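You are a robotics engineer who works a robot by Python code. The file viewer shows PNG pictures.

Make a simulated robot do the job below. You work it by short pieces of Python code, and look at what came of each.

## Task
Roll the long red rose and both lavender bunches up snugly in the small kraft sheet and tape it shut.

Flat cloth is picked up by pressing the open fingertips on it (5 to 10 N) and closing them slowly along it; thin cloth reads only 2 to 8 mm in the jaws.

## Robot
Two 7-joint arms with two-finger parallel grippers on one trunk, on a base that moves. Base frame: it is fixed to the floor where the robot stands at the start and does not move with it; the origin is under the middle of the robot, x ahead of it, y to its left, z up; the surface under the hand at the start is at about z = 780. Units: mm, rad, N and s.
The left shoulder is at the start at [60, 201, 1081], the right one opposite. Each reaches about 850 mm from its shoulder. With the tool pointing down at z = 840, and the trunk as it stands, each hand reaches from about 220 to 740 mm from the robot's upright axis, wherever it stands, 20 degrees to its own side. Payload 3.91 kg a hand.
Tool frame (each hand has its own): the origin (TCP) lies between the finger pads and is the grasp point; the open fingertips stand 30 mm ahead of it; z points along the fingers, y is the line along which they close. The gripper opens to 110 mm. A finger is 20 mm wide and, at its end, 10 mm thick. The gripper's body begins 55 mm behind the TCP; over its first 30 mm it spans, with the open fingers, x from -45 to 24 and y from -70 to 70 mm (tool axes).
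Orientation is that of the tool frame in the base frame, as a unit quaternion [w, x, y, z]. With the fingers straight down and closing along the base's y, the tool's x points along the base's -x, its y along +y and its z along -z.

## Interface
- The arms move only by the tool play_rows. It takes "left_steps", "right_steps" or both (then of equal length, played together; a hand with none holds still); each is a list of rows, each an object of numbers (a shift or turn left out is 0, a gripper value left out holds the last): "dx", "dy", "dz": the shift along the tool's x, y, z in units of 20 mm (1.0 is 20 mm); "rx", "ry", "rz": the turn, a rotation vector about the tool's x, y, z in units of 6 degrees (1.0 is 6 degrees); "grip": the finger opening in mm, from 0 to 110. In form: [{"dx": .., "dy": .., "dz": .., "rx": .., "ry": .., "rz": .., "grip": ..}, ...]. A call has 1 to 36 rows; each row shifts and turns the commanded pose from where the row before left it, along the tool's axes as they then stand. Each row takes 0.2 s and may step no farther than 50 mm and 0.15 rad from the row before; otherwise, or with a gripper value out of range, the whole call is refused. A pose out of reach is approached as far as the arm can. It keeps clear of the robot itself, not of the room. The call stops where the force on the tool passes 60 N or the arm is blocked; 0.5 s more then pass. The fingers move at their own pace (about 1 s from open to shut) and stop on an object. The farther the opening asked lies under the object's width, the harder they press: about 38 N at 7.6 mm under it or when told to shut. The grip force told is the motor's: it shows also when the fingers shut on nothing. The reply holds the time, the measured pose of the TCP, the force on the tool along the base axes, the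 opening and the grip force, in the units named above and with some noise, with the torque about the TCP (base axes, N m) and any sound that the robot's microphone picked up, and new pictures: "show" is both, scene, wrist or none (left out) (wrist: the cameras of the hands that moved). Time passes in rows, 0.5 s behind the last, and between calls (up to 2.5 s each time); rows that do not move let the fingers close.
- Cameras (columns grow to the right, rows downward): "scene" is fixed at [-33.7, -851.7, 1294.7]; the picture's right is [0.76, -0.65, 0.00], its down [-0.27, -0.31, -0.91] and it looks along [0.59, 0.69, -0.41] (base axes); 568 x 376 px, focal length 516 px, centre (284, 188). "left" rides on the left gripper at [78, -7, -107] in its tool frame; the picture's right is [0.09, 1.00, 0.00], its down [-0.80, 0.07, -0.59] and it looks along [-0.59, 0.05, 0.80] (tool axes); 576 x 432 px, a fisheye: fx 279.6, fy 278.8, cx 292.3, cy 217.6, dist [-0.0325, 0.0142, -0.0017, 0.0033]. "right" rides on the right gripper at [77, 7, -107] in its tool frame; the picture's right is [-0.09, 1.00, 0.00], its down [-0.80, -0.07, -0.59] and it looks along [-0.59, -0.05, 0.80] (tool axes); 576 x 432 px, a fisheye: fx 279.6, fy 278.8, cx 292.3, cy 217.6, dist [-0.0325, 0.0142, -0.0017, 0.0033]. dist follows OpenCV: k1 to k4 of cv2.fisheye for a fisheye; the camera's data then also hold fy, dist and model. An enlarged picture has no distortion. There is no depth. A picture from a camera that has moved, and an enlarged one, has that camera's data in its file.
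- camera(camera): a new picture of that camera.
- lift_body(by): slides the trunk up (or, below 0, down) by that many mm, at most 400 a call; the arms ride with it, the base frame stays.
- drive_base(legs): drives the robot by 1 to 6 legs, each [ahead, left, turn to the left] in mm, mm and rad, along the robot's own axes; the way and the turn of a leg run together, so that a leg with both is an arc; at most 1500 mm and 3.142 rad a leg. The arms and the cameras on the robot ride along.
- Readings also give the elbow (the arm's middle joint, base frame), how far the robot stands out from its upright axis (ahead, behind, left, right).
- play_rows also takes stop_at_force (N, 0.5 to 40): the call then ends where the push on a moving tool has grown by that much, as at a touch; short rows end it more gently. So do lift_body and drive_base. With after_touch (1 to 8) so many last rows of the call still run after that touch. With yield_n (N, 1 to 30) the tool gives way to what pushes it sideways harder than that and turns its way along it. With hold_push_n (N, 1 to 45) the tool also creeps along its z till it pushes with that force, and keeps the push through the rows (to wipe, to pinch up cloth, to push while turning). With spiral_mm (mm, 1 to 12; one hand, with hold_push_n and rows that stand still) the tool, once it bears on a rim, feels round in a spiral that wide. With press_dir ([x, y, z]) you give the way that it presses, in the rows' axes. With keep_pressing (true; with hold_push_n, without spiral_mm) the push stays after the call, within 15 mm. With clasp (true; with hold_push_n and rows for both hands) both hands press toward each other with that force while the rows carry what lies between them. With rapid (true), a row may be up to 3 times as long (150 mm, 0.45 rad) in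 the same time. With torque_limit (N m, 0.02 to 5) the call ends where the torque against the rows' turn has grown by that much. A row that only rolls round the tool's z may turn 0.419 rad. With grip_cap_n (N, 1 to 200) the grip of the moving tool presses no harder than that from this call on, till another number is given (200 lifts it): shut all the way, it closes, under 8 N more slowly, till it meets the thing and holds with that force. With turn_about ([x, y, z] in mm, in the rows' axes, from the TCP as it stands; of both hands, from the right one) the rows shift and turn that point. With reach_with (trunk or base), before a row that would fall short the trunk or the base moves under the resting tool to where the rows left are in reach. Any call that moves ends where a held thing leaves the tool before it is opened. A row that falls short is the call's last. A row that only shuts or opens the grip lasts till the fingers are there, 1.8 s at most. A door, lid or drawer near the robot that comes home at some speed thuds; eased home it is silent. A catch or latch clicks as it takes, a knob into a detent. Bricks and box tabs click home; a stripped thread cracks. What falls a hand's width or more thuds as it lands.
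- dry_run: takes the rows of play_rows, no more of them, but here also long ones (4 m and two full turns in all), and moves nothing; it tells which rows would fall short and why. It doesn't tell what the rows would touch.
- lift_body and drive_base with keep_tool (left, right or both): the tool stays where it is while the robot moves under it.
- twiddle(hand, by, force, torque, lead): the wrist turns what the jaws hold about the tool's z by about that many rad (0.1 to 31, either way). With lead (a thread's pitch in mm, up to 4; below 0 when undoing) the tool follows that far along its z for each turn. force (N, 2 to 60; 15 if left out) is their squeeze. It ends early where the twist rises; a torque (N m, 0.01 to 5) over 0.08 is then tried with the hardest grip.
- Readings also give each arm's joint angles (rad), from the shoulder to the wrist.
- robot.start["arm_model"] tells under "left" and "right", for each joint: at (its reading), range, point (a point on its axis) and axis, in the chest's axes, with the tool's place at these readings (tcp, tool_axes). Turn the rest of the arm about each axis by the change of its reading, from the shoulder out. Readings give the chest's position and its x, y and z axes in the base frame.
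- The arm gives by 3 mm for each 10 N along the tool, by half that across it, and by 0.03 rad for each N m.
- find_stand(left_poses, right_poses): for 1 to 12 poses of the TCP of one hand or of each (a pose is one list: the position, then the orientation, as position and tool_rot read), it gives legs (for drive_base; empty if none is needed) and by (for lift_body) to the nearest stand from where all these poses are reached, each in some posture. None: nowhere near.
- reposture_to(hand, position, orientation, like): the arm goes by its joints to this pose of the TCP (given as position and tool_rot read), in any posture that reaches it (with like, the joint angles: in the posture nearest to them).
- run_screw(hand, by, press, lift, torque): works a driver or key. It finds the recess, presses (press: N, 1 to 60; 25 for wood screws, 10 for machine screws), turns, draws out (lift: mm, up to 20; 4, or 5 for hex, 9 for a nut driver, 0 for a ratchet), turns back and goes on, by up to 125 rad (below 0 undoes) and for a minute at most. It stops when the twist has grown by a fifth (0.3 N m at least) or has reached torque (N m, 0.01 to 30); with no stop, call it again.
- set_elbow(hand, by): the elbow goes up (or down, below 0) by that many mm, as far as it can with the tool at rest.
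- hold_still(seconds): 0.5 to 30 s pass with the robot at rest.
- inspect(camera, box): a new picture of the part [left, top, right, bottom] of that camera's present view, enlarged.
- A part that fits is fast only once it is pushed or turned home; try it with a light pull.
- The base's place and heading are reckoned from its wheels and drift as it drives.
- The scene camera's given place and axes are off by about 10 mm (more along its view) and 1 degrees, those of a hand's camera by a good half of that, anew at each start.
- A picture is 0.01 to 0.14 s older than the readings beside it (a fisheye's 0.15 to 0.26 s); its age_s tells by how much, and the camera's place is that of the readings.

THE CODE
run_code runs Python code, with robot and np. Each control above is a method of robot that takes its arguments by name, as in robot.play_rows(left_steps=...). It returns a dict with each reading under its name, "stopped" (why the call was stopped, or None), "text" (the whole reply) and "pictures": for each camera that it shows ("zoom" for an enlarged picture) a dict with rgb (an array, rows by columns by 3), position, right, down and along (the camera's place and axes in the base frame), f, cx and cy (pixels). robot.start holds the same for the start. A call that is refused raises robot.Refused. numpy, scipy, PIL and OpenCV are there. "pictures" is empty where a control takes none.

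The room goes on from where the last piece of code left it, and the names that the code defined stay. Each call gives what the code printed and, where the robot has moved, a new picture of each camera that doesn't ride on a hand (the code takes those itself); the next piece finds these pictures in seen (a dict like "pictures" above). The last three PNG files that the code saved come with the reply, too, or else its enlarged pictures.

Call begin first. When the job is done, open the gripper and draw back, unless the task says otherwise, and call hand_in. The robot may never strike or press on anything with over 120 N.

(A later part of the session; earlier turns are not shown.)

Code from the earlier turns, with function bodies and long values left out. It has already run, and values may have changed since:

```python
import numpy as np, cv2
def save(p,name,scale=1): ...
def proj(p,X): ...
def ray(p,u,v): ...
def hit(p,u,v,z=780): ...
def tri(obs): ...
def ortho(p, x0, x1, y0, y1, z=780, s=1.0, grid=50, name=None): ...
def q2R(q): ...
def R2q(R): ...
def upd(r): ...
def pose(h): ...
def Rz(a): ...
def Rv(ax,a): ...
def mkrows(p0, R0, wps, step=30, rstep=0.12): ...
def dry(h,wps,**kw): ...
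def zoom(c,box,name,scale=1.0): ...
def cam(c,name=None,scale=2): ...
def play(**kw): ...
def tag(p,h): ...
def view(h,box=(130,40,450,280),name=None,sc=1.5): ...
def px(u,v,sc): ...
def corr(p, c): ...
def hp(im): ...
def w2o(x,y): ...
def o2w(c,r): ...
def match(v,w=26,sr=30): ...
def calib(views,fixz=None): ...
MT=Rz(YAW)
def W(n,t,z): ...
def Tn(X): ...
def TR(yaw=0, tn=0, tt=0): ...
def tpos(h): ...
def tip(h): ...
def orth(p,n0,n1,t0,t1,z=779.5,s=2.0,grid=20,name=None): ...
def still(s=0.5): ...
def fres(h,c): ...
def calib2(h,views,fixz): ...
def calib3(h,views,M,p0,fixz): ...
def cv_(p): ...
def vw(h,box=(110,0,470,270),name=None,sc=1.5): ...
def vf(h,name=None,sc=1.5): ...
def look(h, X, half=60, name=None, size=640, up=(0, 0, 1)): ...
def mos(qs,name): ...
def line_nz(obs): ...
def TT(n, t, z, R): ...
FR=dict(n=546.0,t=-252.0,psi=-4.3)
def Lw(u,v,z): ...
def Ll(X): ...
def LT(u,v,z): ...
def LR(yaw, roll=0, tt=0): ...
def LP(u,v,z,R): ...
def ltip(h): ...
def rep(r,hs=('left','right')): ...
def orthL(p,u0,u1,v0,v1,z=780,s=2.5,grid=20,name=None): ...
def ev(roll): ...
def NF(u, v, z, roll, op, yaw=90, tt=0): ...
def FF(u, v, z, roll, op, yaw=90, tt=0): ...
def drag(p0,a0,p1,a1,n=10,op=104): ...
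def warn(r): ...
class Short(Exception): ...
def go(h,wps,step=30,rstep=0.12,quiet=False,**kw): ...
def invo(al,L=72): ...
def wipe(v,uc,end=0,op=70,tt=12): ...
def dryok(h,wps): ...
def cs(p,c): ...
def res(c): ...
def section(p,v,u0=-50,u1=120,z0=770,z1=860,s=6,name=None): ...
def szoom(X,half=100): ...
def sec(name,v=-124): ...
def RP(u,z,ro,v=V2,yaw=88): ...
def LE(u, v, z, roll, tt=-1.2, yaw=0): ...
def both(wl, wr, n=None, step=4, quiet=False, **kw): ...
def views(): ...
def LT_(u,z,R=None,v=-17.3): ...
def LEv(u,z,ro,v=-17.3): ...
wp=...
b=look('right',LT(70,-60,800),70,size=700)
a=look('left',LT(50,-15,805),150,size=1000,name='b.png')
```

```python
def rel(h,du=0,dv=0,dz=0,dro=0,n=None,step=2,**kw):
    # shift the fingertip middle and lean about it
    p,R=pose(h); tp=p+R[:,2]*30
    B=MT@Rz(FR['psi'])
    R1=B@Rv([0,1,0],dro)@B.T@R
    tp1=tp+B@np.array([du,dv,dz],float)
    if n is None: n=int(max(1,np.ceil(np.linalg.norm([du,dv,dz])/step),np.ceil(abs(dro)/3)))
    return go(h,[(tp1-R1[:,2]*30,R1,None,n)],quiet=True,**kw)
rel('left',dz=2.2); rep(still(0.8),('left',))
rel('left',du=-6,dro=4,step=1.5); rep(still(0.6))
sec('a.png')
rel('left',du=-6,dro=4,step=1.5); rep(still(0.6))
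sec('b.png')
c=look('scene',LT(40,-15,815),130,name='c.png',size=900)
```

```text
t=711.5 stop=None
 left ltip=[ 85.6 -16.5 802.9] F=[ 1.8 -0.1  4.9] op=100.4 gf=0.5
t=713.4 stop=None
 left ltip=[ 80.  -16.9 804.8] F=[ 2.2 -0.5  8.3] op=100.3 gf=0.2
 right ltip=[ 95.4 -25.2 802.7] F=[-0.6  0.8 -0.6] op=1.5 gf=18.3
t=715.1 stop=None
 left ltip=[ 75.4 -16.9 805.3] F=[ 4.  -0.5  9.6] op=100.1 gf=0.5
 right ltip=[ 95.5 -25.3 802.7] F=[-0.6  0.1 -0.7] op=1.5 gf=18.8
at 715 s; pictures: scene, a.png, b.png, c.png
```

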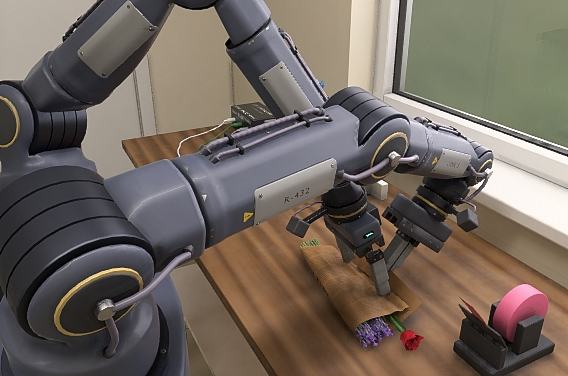

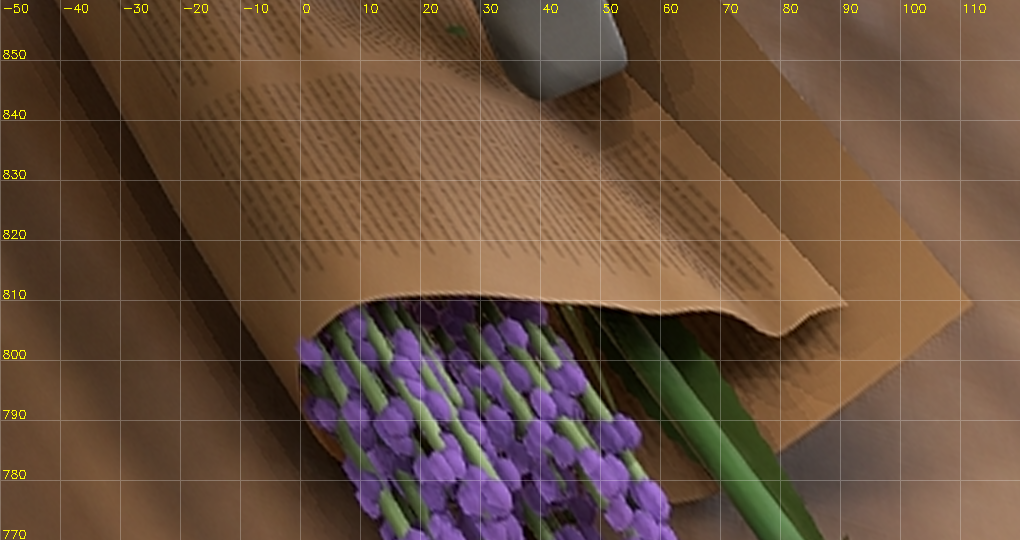

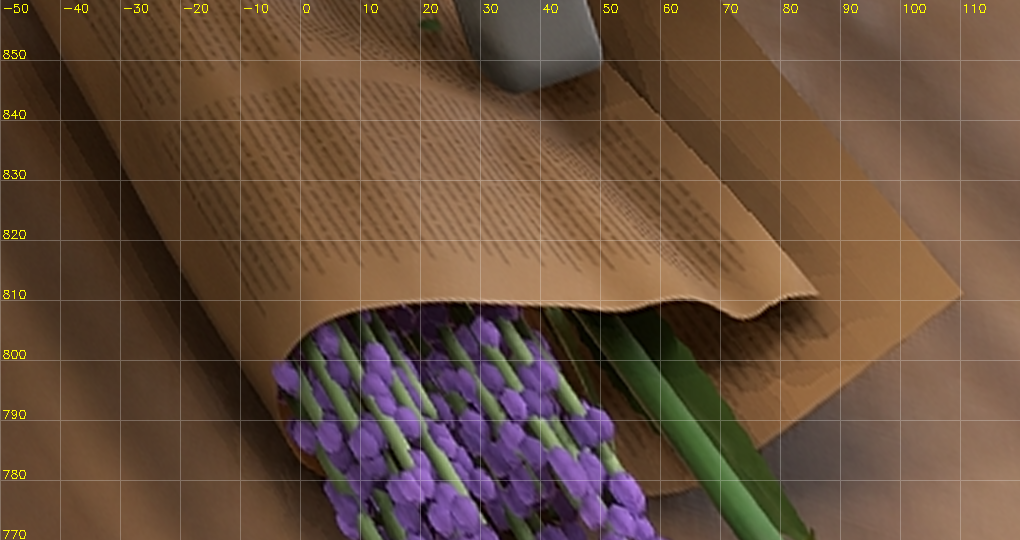

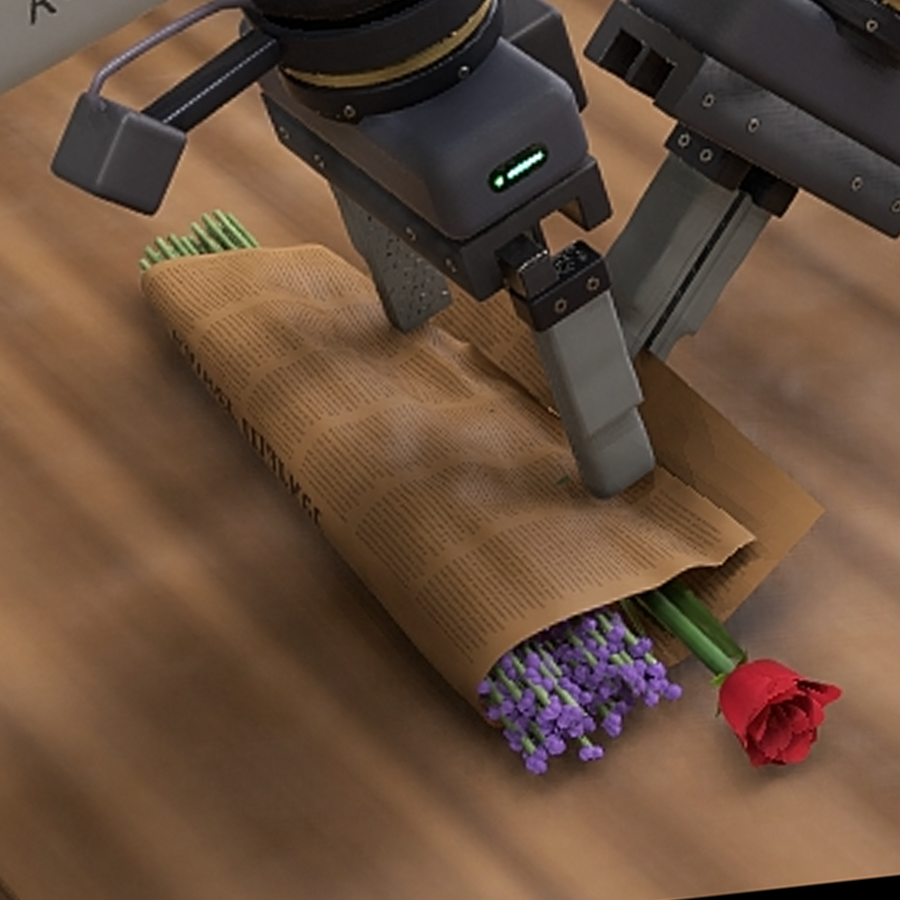

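```python
rel('left',dz=2.6,du=1); rep(still(0.8),('left',))
sec('a.png')
def relb(dl,dr,n):
    B=MT@Rz(FR['psi']); w=[]
    for h,d in (('left',dl),('right',dr)):
        p,R=pose(h); d=list(d)+[0]*(4-len(d)); tp=p+R[:,2]*30
        R1=B@Rv([0,1,0],d[3])@B.T@R
        w.append((tp+B@np.array(d[:3],float)-R1[:,2]*30,R1,None))
    return both(w[0],w[1],n=n,quiet=True)
print(Tn(Lw(63,-215,927)))
```

```text
t=716.8 stop=None
 left ltip=[ 75.2 -16.6 805.5] F=[ 2.6 -0.2  5.8] op=100.1 gf=0.2
[ 588.70223714 -470.8184635   927.        ]
at 717 s; pictures: scene, a.png
```

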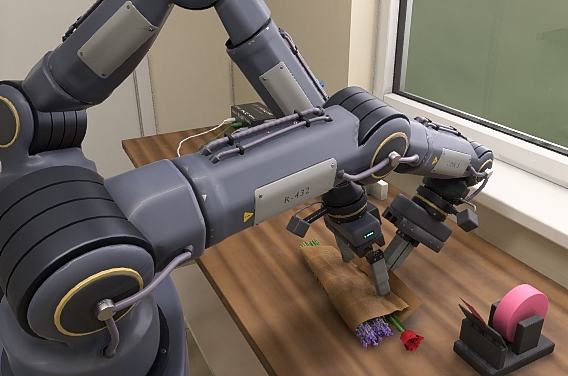

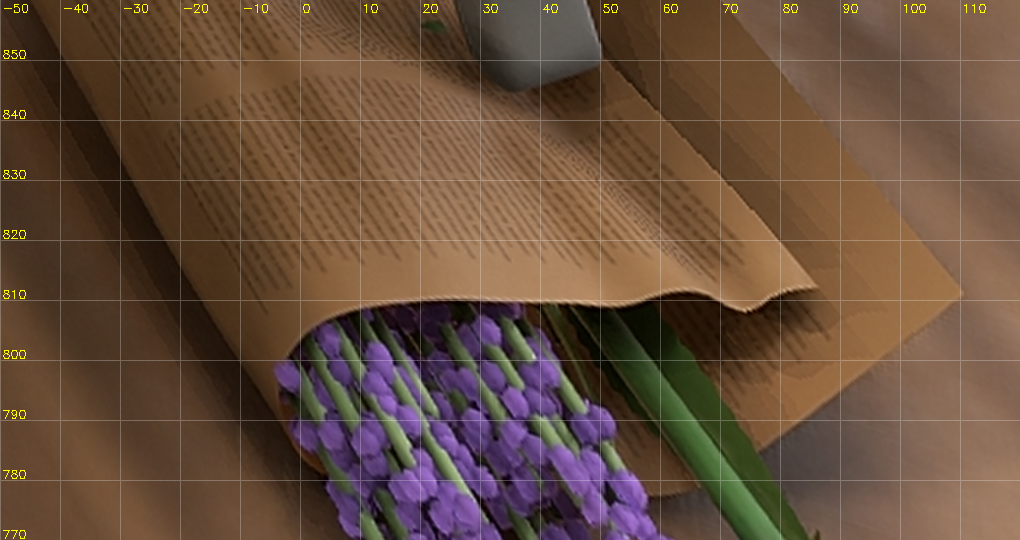

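```python
rel('left',dz=3.0,du=0.5); r=still(0.8); rep(r,('left',))
if r['left_mean force'][2]>2.0:
    rel('left',dz=1.2); r=still(0.8); rep(r,('left',))
sec('a.png')
```

```text
t=718.1 stop=None
 left ltip=[ 73.2 -15.6 807.2] F=[ 0.6 -0.9  2.9] op=100.1 gf=0.4
t=719.3 stop=None
 left ltip=[ 72.9 -14.9 807.8] F=[-0.1 -0.1  0.6] op=100.1 gf=0.3
at 719 s; pictures: scene, a.png
```

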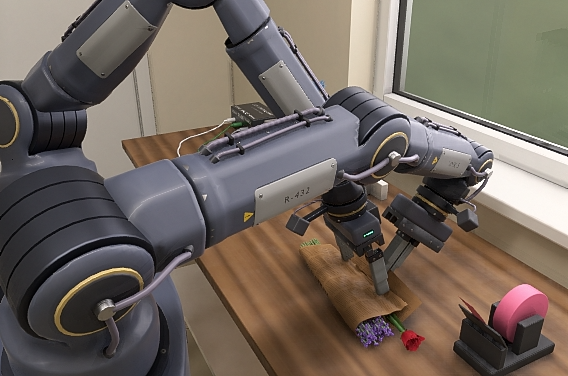

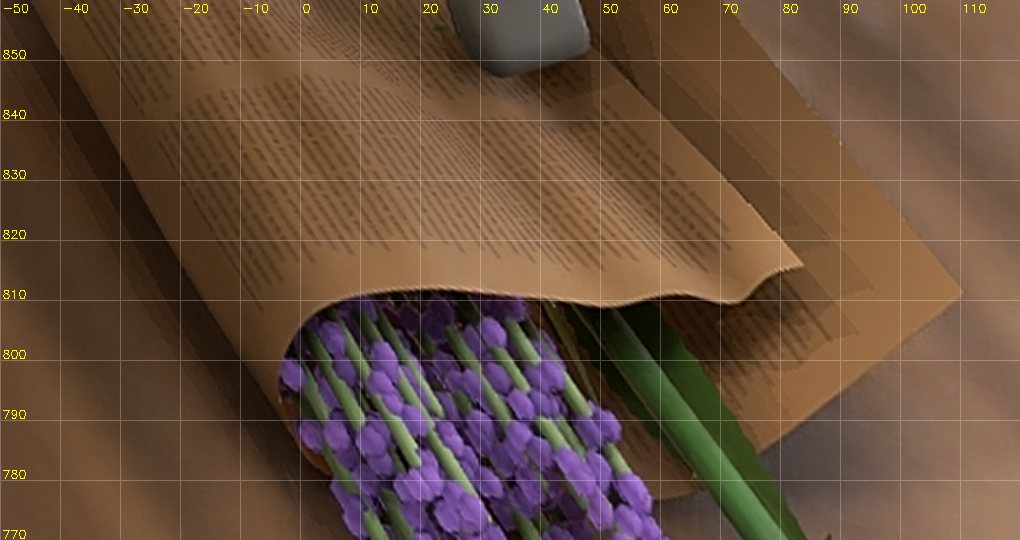

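```python
r=relb((-5,20,0),(-5,20,0),8); rep(r)
r=relb((-5,20,0),(-5,20,0),8); rep(still(0.5))
print(FR)
c=look('scene',LT(40,25,815),170,name='c.png',size=900)
```

```text
t=721.4 stop=None
 left ltip=[ 67.9   5.2 806.5] F=[0.6 0.3 1.2] op=100.1 gf=0.0
 right ltip=[ 91.3  -4.8 801.8] F=[ 0.1  0.1 -0.1] op=1.5 gf=18.7
t=724.6 stop=None
 left ltip=[ 64.5  25.1 807.6] F=[ 0.  -0.   0.6] op=100.1 gf=0.0
 right ltip=[ 86.7  16.2 803. ] F=[ 0.6 -0.1  0. ] op=1.5 gf=18.7
{'n': 542.0, 't': -251.7, 'psi': -4.3}
at 725 s; pictures: scene, c.png
```

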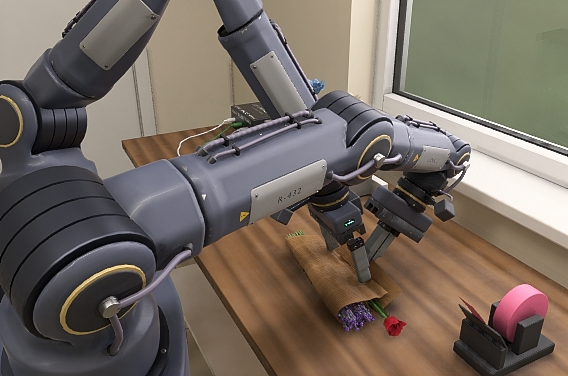

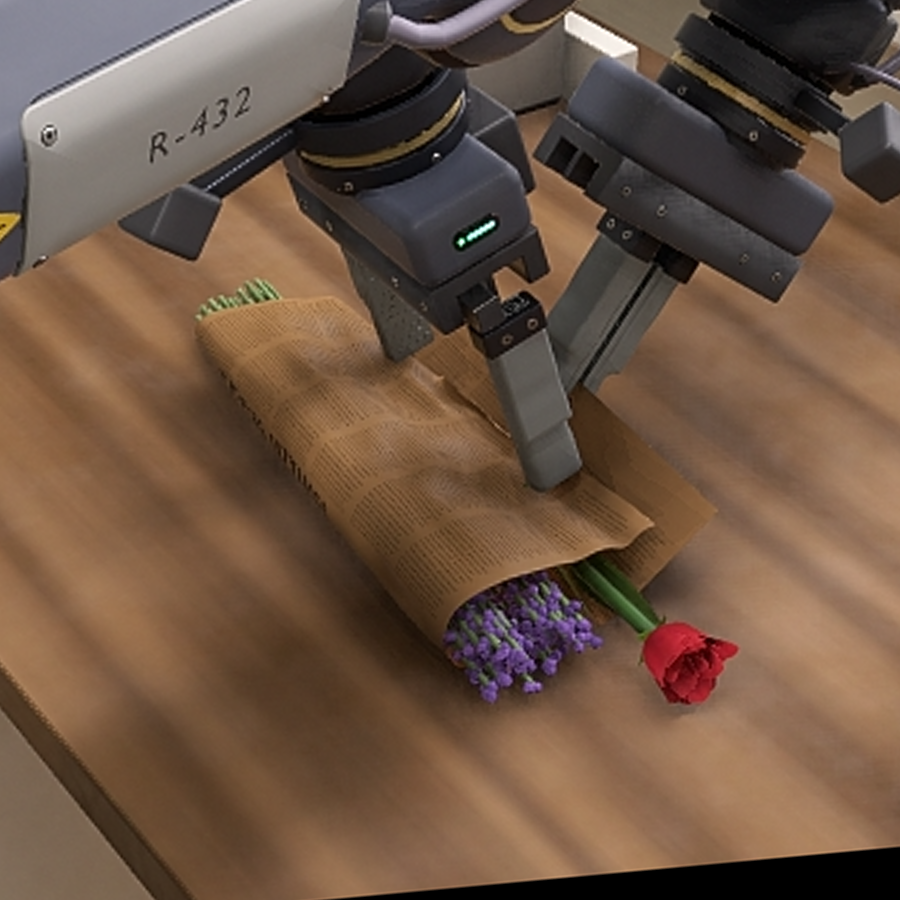

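```python
o=Tn(Lw(0,41,0)); FR['n'],FR['t']=float(o[0]),float(o[1]); print(FR)
p,R=pose('right')
go('right',[(p+R[:,2]*0.02,R,12,4)],quiet=True,grip_cap_n=200)
p,R=pose('right')
wp=[(p-R[:,2]*12+np.array([0,0,1.]),R,12,3),(p-R[:,2]*22+np.array([0,0,22.]),R,12,3)]
print(dryok('right',wp))
go('right',wp)
sec('a.png')
c=look('scene',LT(40,-15,815),150,name='c.png',size=900)
```

```text
{'n': 545.0741277998793, 't': -210.81540952547024, 'psi': -4.3}
True
t=727.6 stop=None
 right ltip=[ 99.3 -25.8 842.2] F=[-0.  -0.2  0.1] op=11.8 gf=0.1
at 728 s; pictures: scene, a.png, c.png
```

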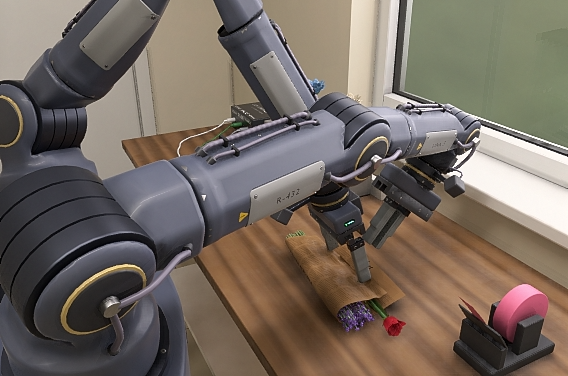

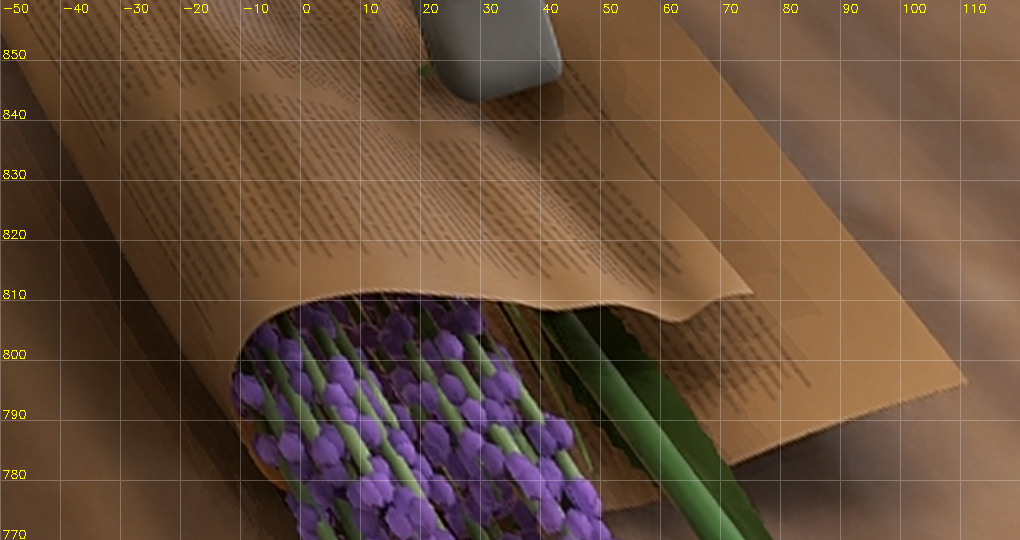

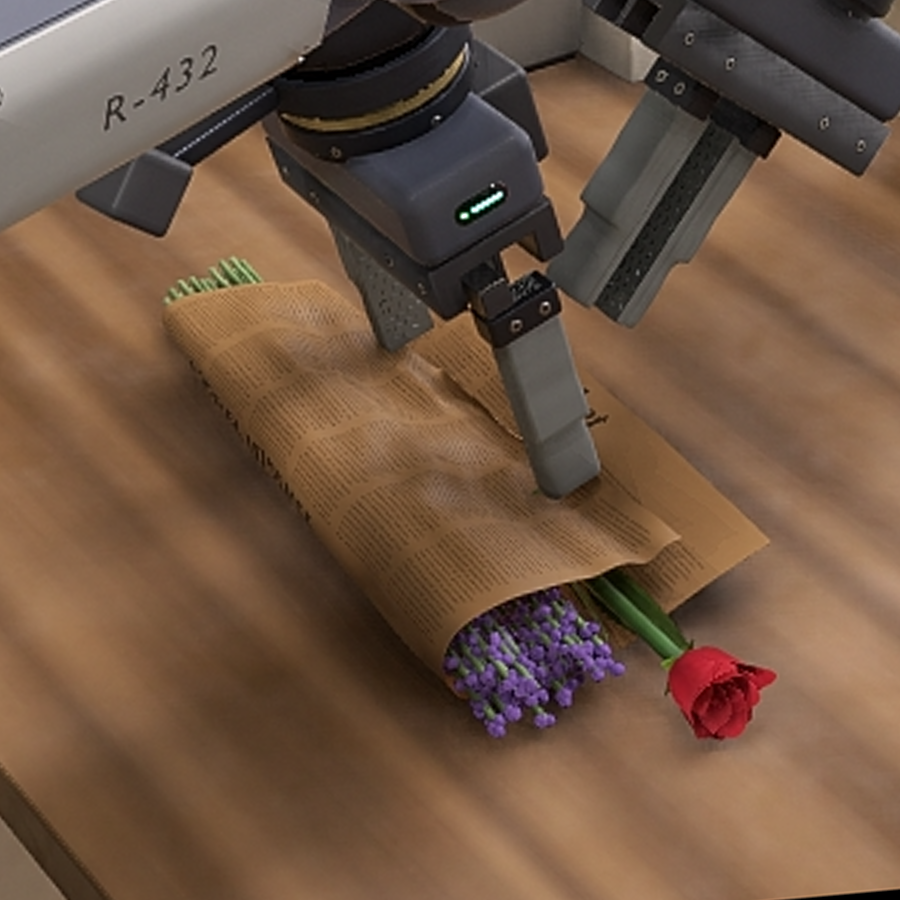

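```python
def sec(name,v=-128): return section(szoom((35,v,805),105),v,name=name)
R1=LR(88,36); R2=LR(90,20); R3=LR(90,0)
wp=[(LP(105,-30,870,R1),R1,30,3),(LP(105,-130,880,R1),R1,30,5),(LP(80,-170,880,R2),R2,30,4),(LP(50,-175,870,R3),R3,40,4)]
print(dryok('right',wp))
go('right',wp)
pr=cv_(tag(cam('right'),'right'))
q=look('right',LT(35,-135,792),75,name='a.png',size=900,up=(0,1,0))
orthL(q,-30,110,-200,-80,z=792,s=6,grid=10,name='b.png')
```

```text
True
t=731.4 stop=None
 right ltip=[  48.9 -174.   869.7] F=[-0.3 -0.8 -0.5] op=39.6 gf=0.0
at 731 s; pictures: scene, a.png, b.png
```

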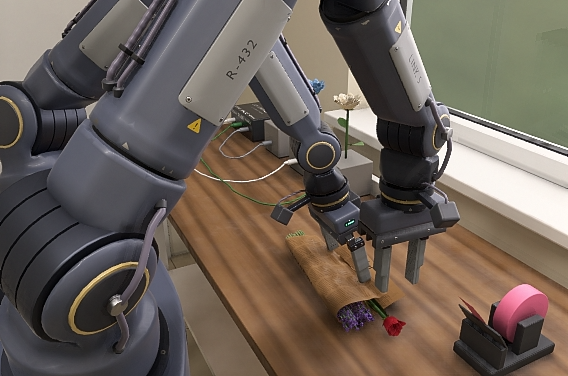

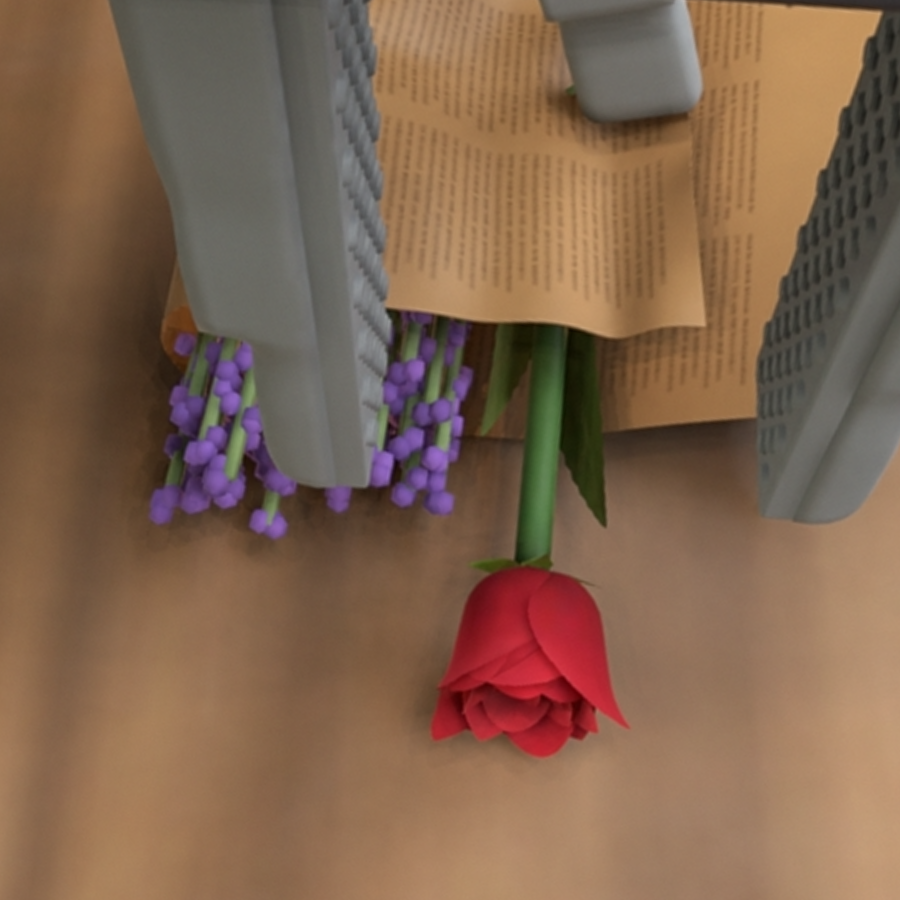

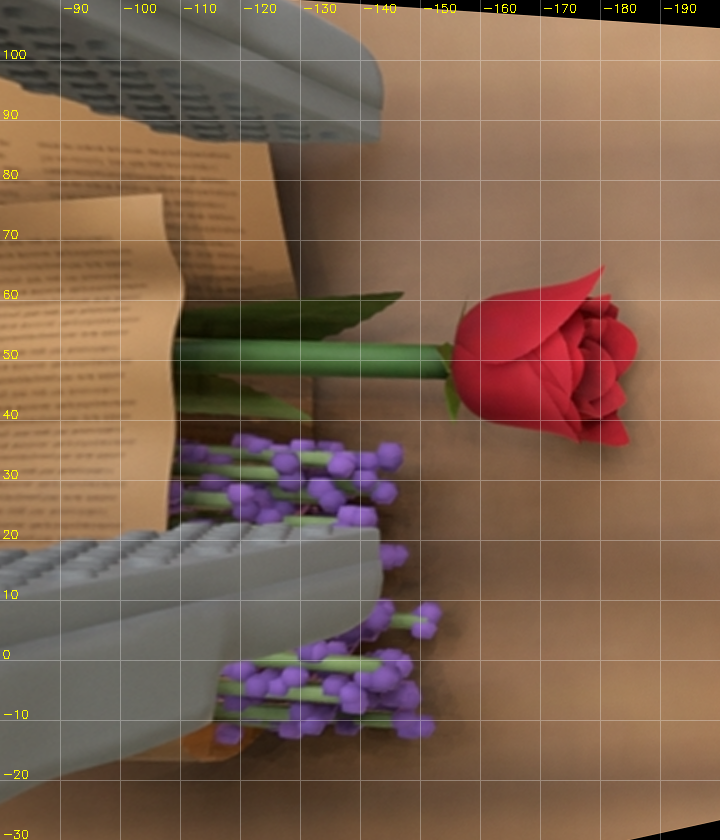

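```python
VL=-10
def LEv(u,z,ro,v=None): return LE(u,VL if v is None else v,z,ro)
wp=[(*LEv(56,815,-20,-15),None,4),(*LEv(54,830,-26,-13),None,5),(*LEv(43,848,-35),None,6)]
print(dryok('left',wp))
go('left',wp)
sec('a.png')
c=look('scene',LT(30,-35,825),150,name='c.png',size=900)
```

```text
True
t=734.7 stop=None
 left ltip=[ 50.5 -10.5 853.1] F=[-0.5  0.7 -0.5] op=100.1 gf=0.0
at 735 s; pictures: scene, a.png, c.png
```

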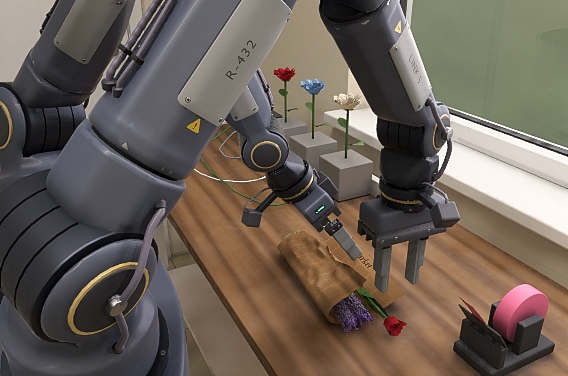

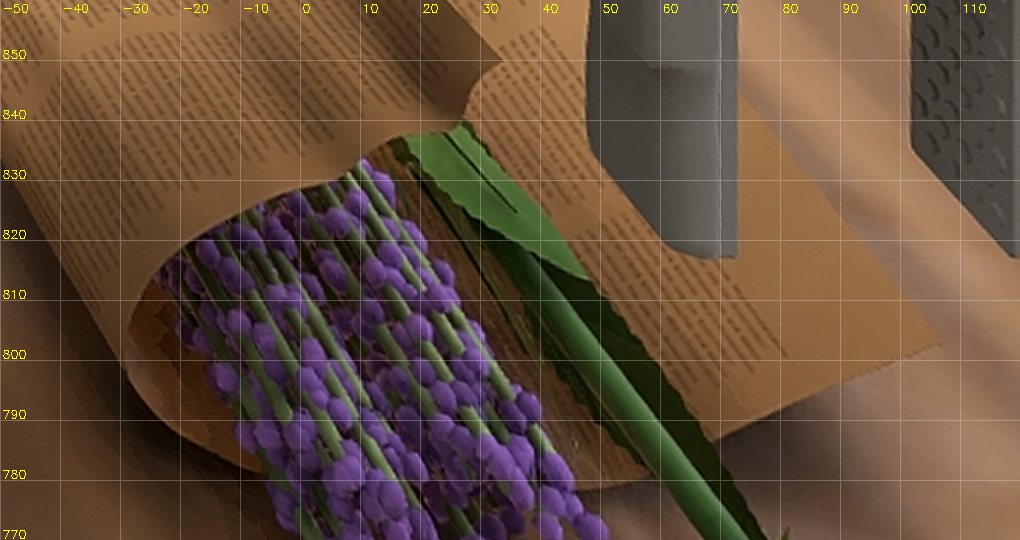

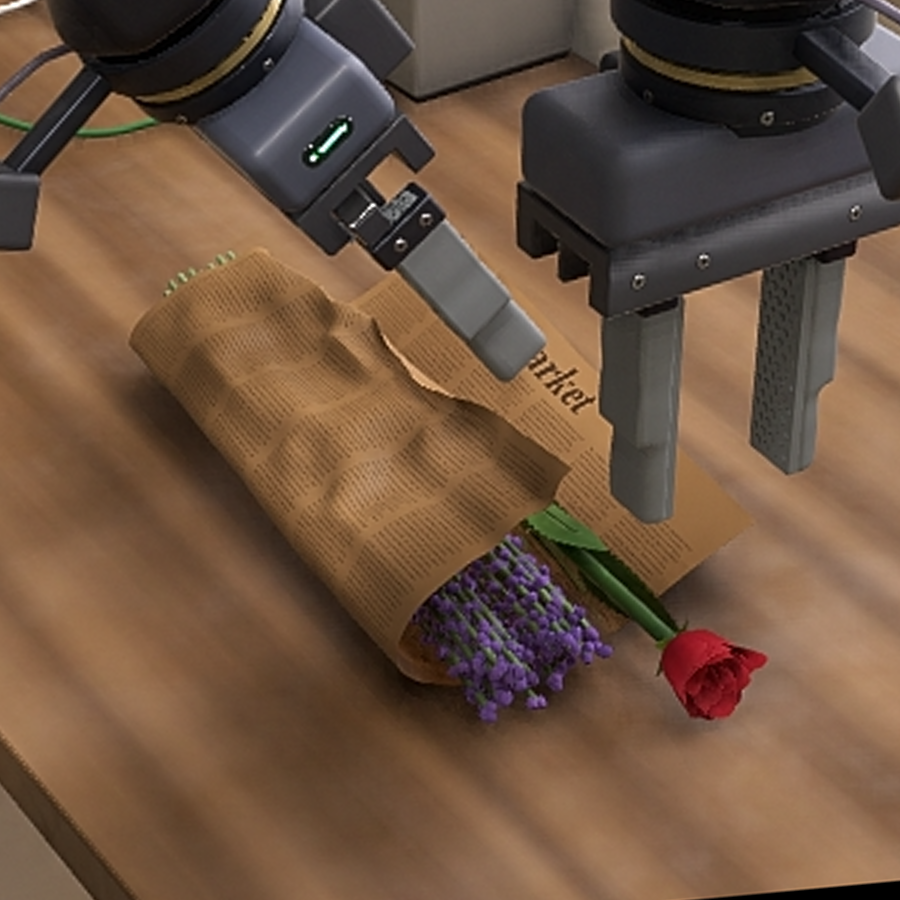

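```python
a=look('left',LT(25,-17,835),150,size=900,name='a.png')
b=look('right',LT(20,-80,830),80,size=900,name='b.png')
```

```text
at 735 s; pictures: a.png, b.png
```

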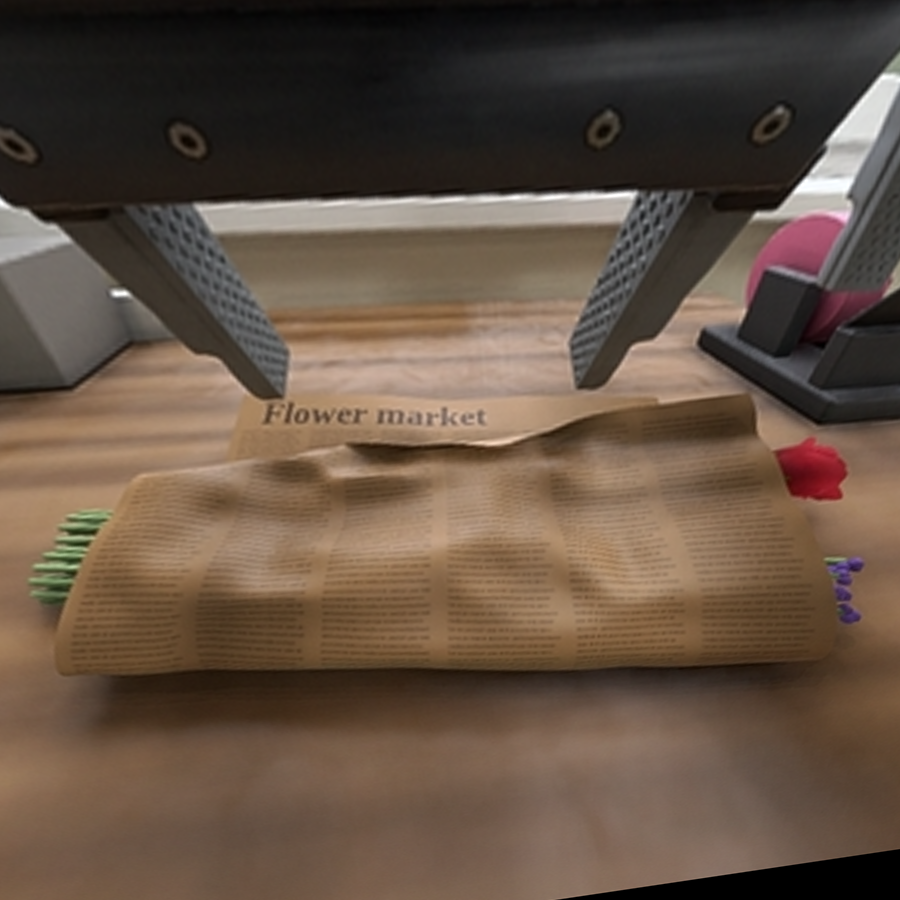

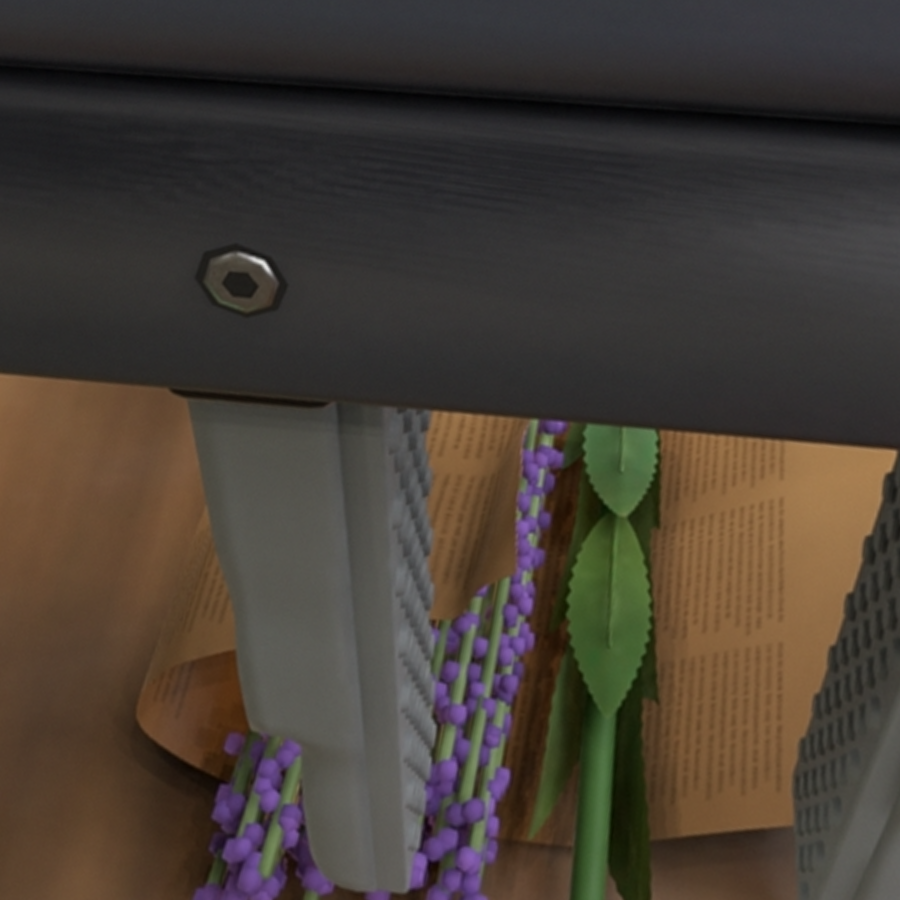

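```python
RG=LR(90,0,3)
wp=[(LP(50,-165,835,RG),RG,30,4),(LP(50,-143,822,RG),RG,30,4)]
print(dryok('right',wp)); go('right',wp)
q=look('right',LT(45,-140,792),55,name='a.png',size=900,up=(0,1,0))
orthL(q,0,100,-195,-95,z=793,s=8,grid=10,name='b.png')
c=look('scene',LT(30,-85,850),170,name='c.png',size=800)
```

```text
True
t=737.3 stop=None
 right ltip=[  50.6 -144.9  821.8] F=[-0.3 -0.6  0.3] op=29.7 gf=0.0
at 737 s; pictures: scene, a.png, b.png, c.png
```

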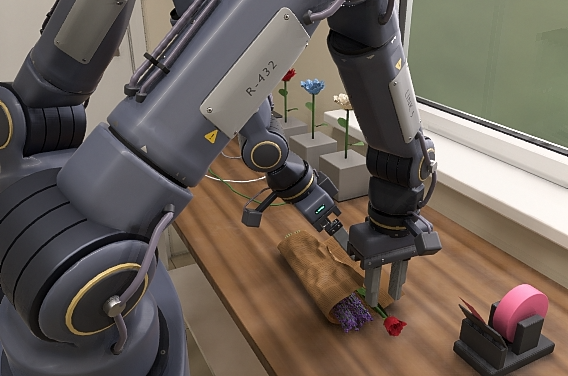

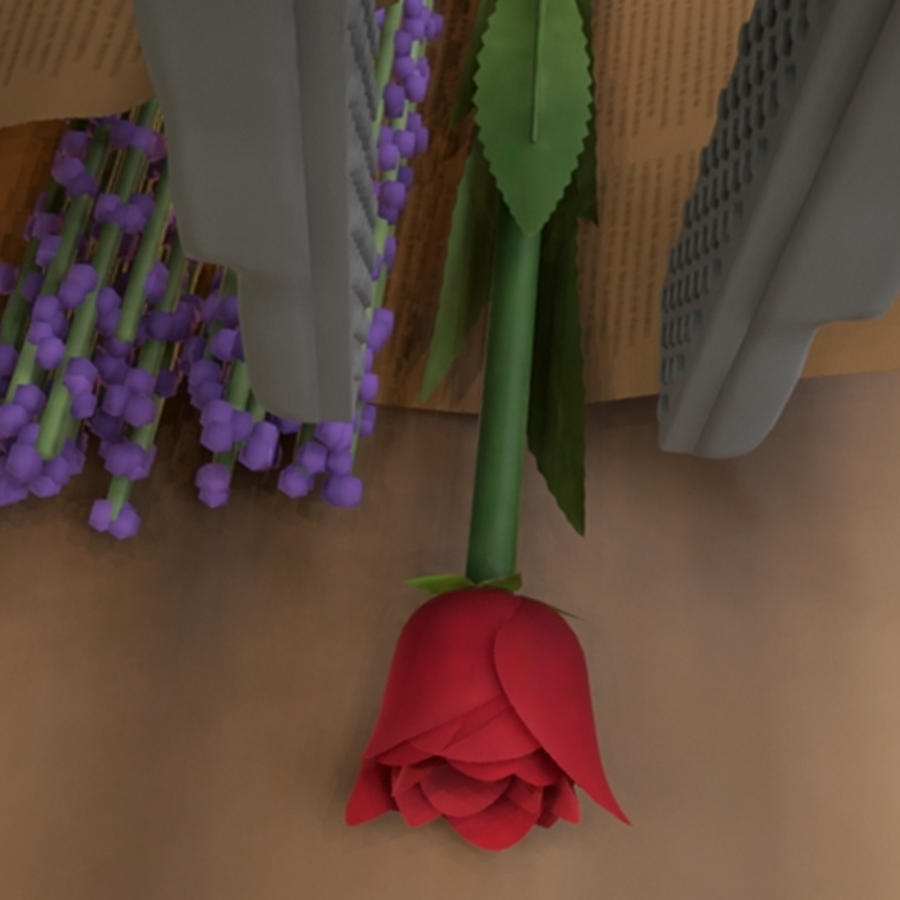

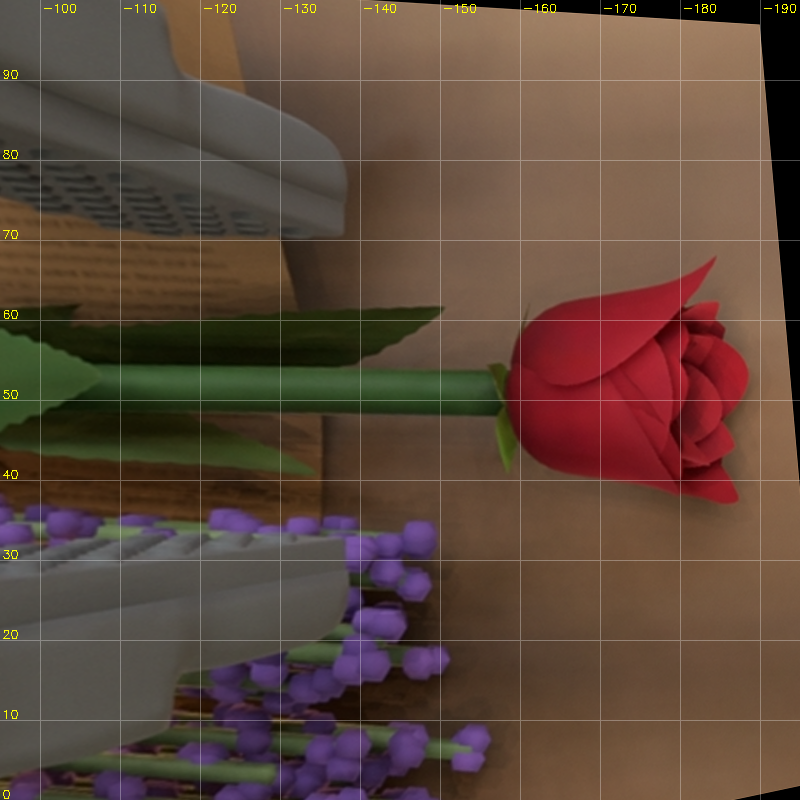

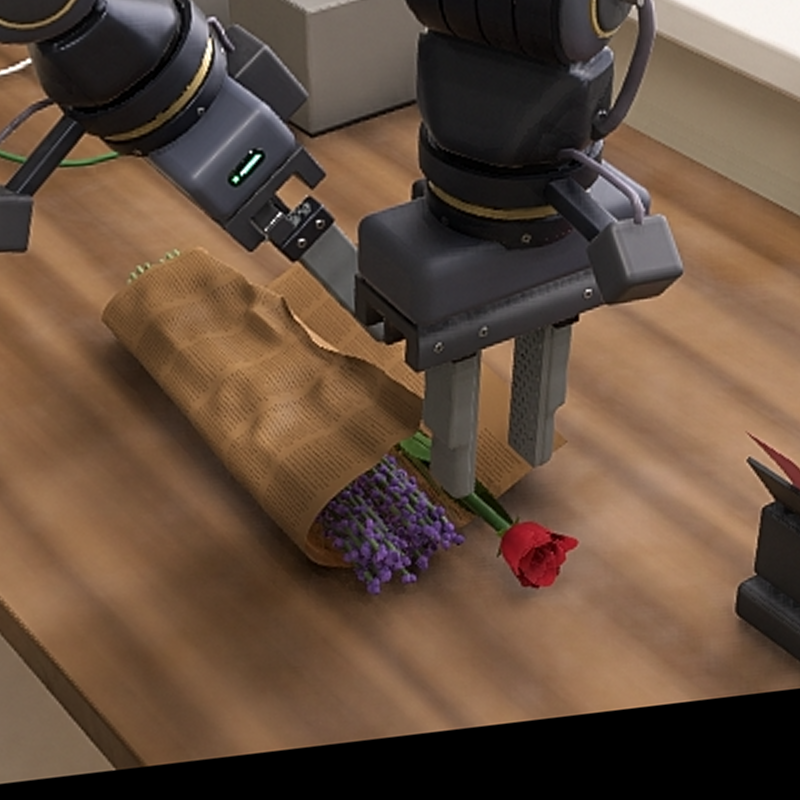

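```python
go('right',[(LP(51.5,-143.5,812,RG),RG,10,5)],quiet=True); rep(still(0.5),('right',))
r=go('right',[(LP(51.5,-143.5,787,RG),RG,10,16)],stop_at_force=2.0)
a=look('right',LT(45,-140,792),45,size=700,up=(0,1,0)); b=look('scene',LT(45,-140,800),50,size=700); mos([a,b],'a.png')
```

```text
t=739.2 stop=None
 right ltip=[  51.6 -141.8  810. ] F=[-0.3  0.3 -0.4] op=9.3 gf=0.1
t=740.7 stop=stopped in row 5 (right hand): the force on the tool changed by as much as was asked; the commanded pose now lies on the row's line, as far along as the tool got
 right ltip=[  51.4 -141.   808.3] F=[-0.2  0.7  1. ] op=9.3 gf=0.0
at 741 s; pictures: scene, a.png
```

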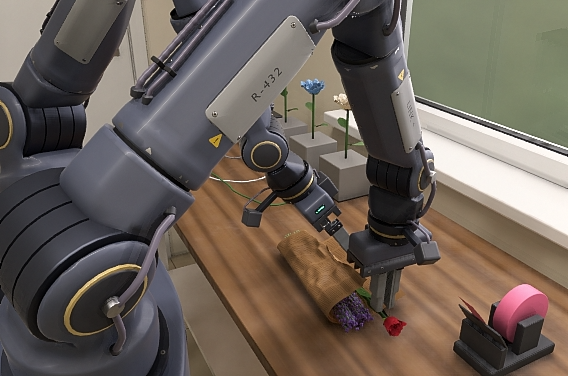

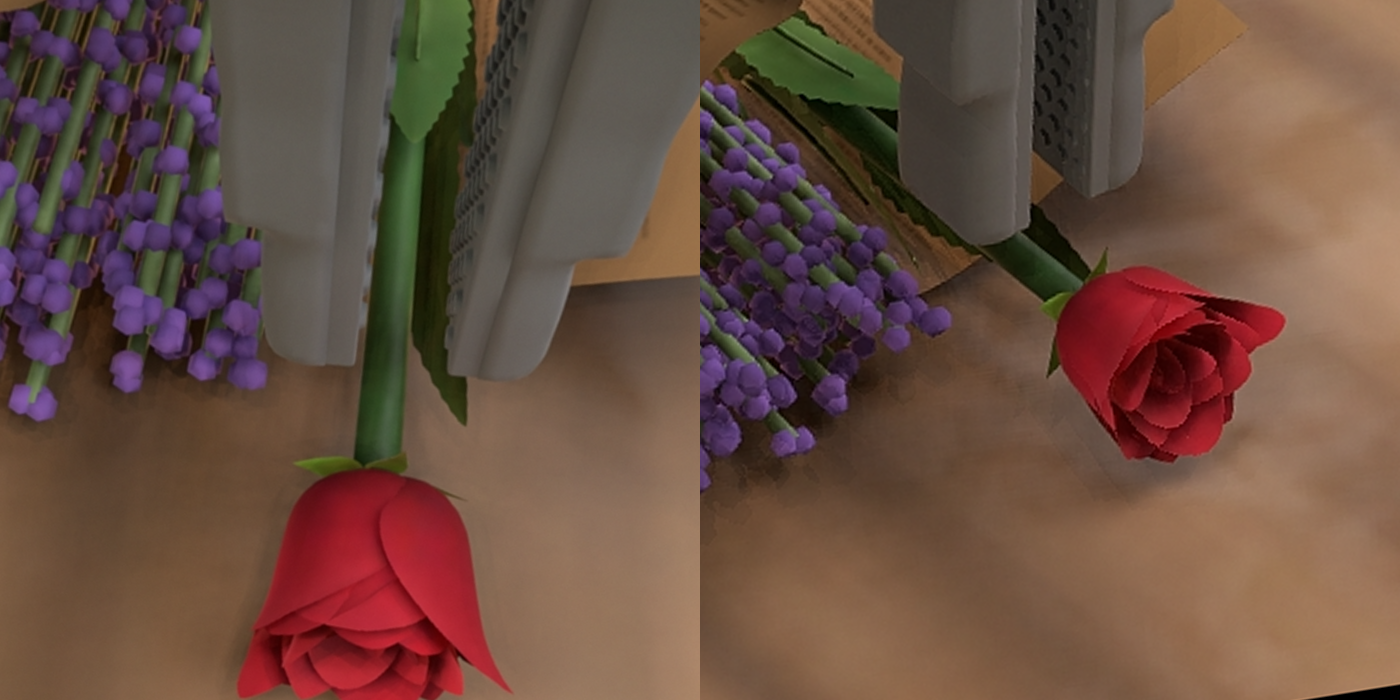

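```python
rel('right',du=11,dz=0.8,step=1.5); rep(still(0.5),('right',))
a=look('scene',LT(50,-140,800),55,size=700)
rel('right',du=11,dz=0.3,step=1.5); rep(still(0.5),('right',))
b=look('scene',LT(50,-140,800),55,size=700); mos([a,b],'a.png')
rel('right',dz=8,step=3)
p,R=pose('right'); go('right',[(LP(62,-143.5,818,RG),RG,30,5)])
q=look('right',LT(50,-130,792),65,size=900,up=(0,1,0))
orthL(q,0,100,-195,-75,z=795,s=7,grid=10,name='b.png')
```

```text
t=743.4 stop=None
 right ltip=[  62.9 -143.5  809.3] F=[-0.3  0.  -0. ] op=9.3 gf=0.0
t=745.8 stop=None
 right ltip=[  73.7 -142.1  808.4] F=[-0.1  0.   0. ] op=9.3 gf=0.1
t=748.0 stop=None
 right ltip=[  62.4 -143.6  817.9] F=[ 0.1 -0.9 -0.8] op=30.4 gf=0.0
at 748 s; pictures: scene, a.png, b.png
```

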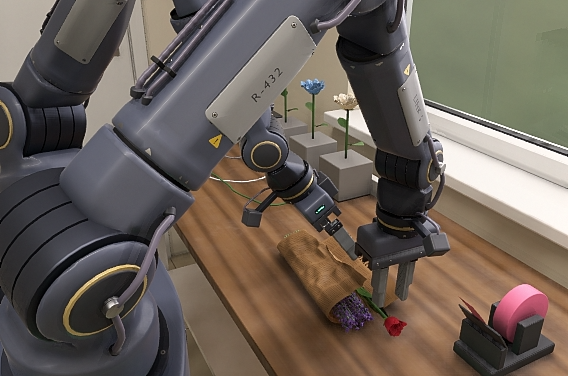

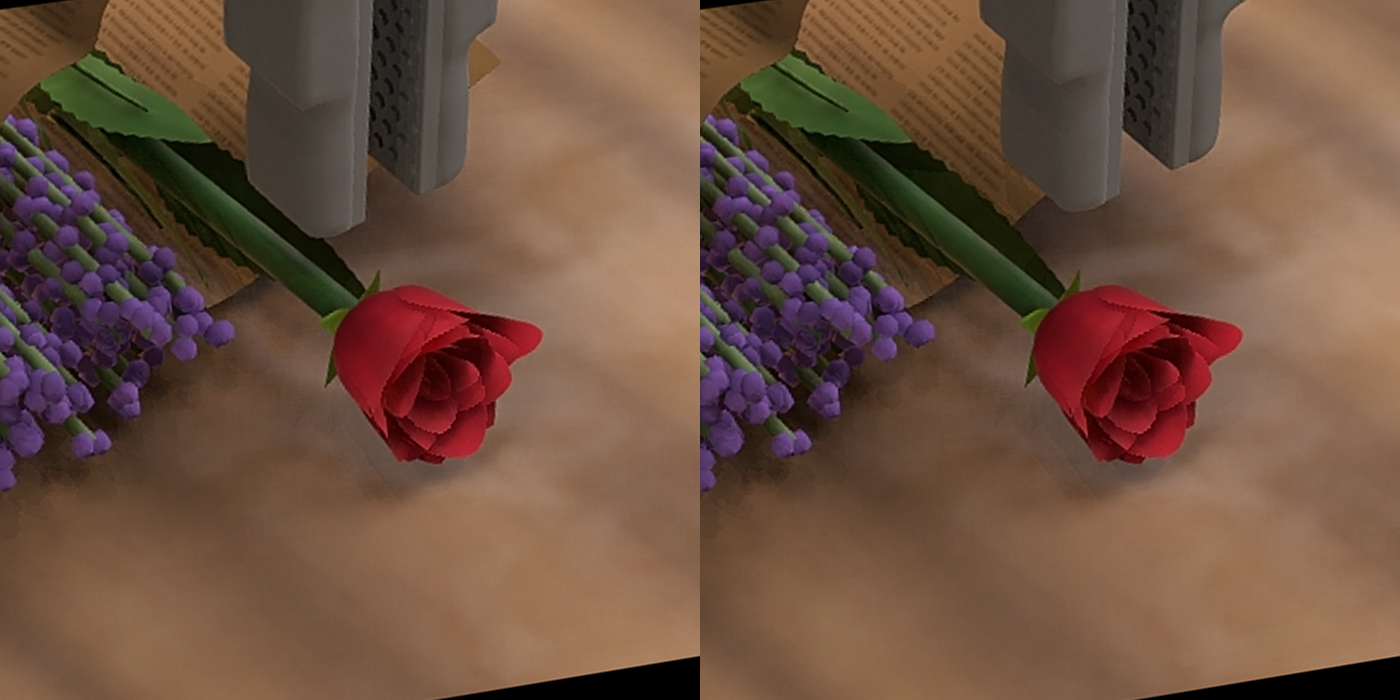

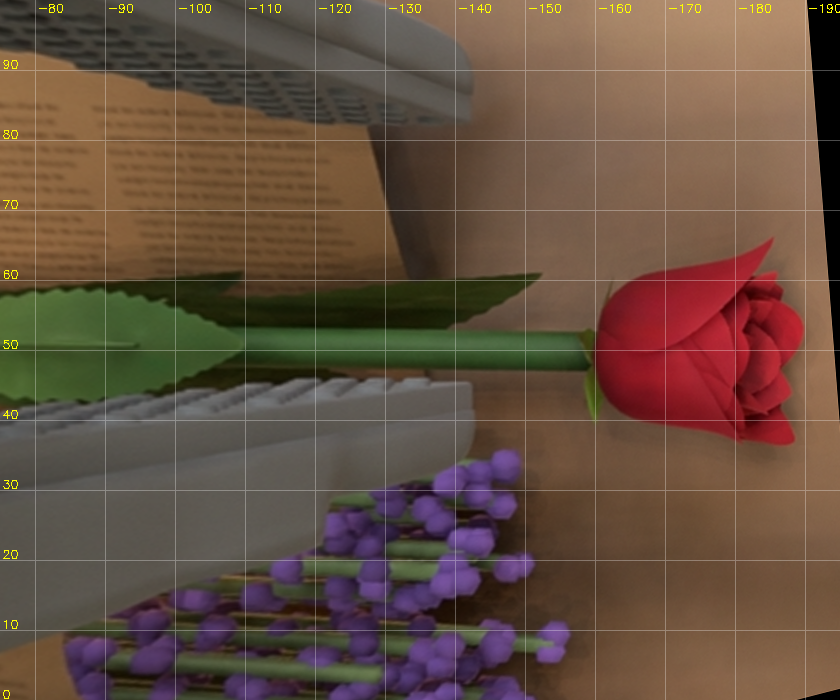

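```python
go('right',[(LP(45,-141,815,RG),RG,2,6)],quiet=True); still(0.5)
r=go('right',[(LP(45,-141,804,RG),RG,2,14)],stop_at_force=1.5)
rel('right',dz=-0.7); rep(still(0.6),('right',))
rel('right',du=12,step=1.5); rep(still(0.5),('right',))
a=look('scene',LT(50,-140,800),55,size=700)
rel('right',du=12,step=1.5); rep(still(0.5),('right',))
b=look('scene',LT(50,-140,800),55,size=700); mos([a,b],'a.png')
```

```text
t=752.9 stop=stopped in row 11 (right hand): the force on the tool changed by as much as was asked; the commanded pose now lies on the row's line, as far along as the tool got
 right ltip=[  44.6 -142.7  807.7] F=[-0.2  0.  -0.9] op=0.0 gf=27.7
t=753.9 stop=None
 right ltip=[  44.5 -142.6  807.5] F=[0.3 0.2 1.5] op=0.0 gf=27.4
t=756.2 stop=None
 right ltip=[  56.3 -142.1  809.1] F=[ 0.3 -1.1  8.2] op=0.0 gf=27.4
t=758.8 stop=None
 right ltip=[  67.7 -142.8  808.1] F=[-1.2  0.7  2.6] op=0.0 gf=27.8
at 759 s; pictures: scene, a.png
```

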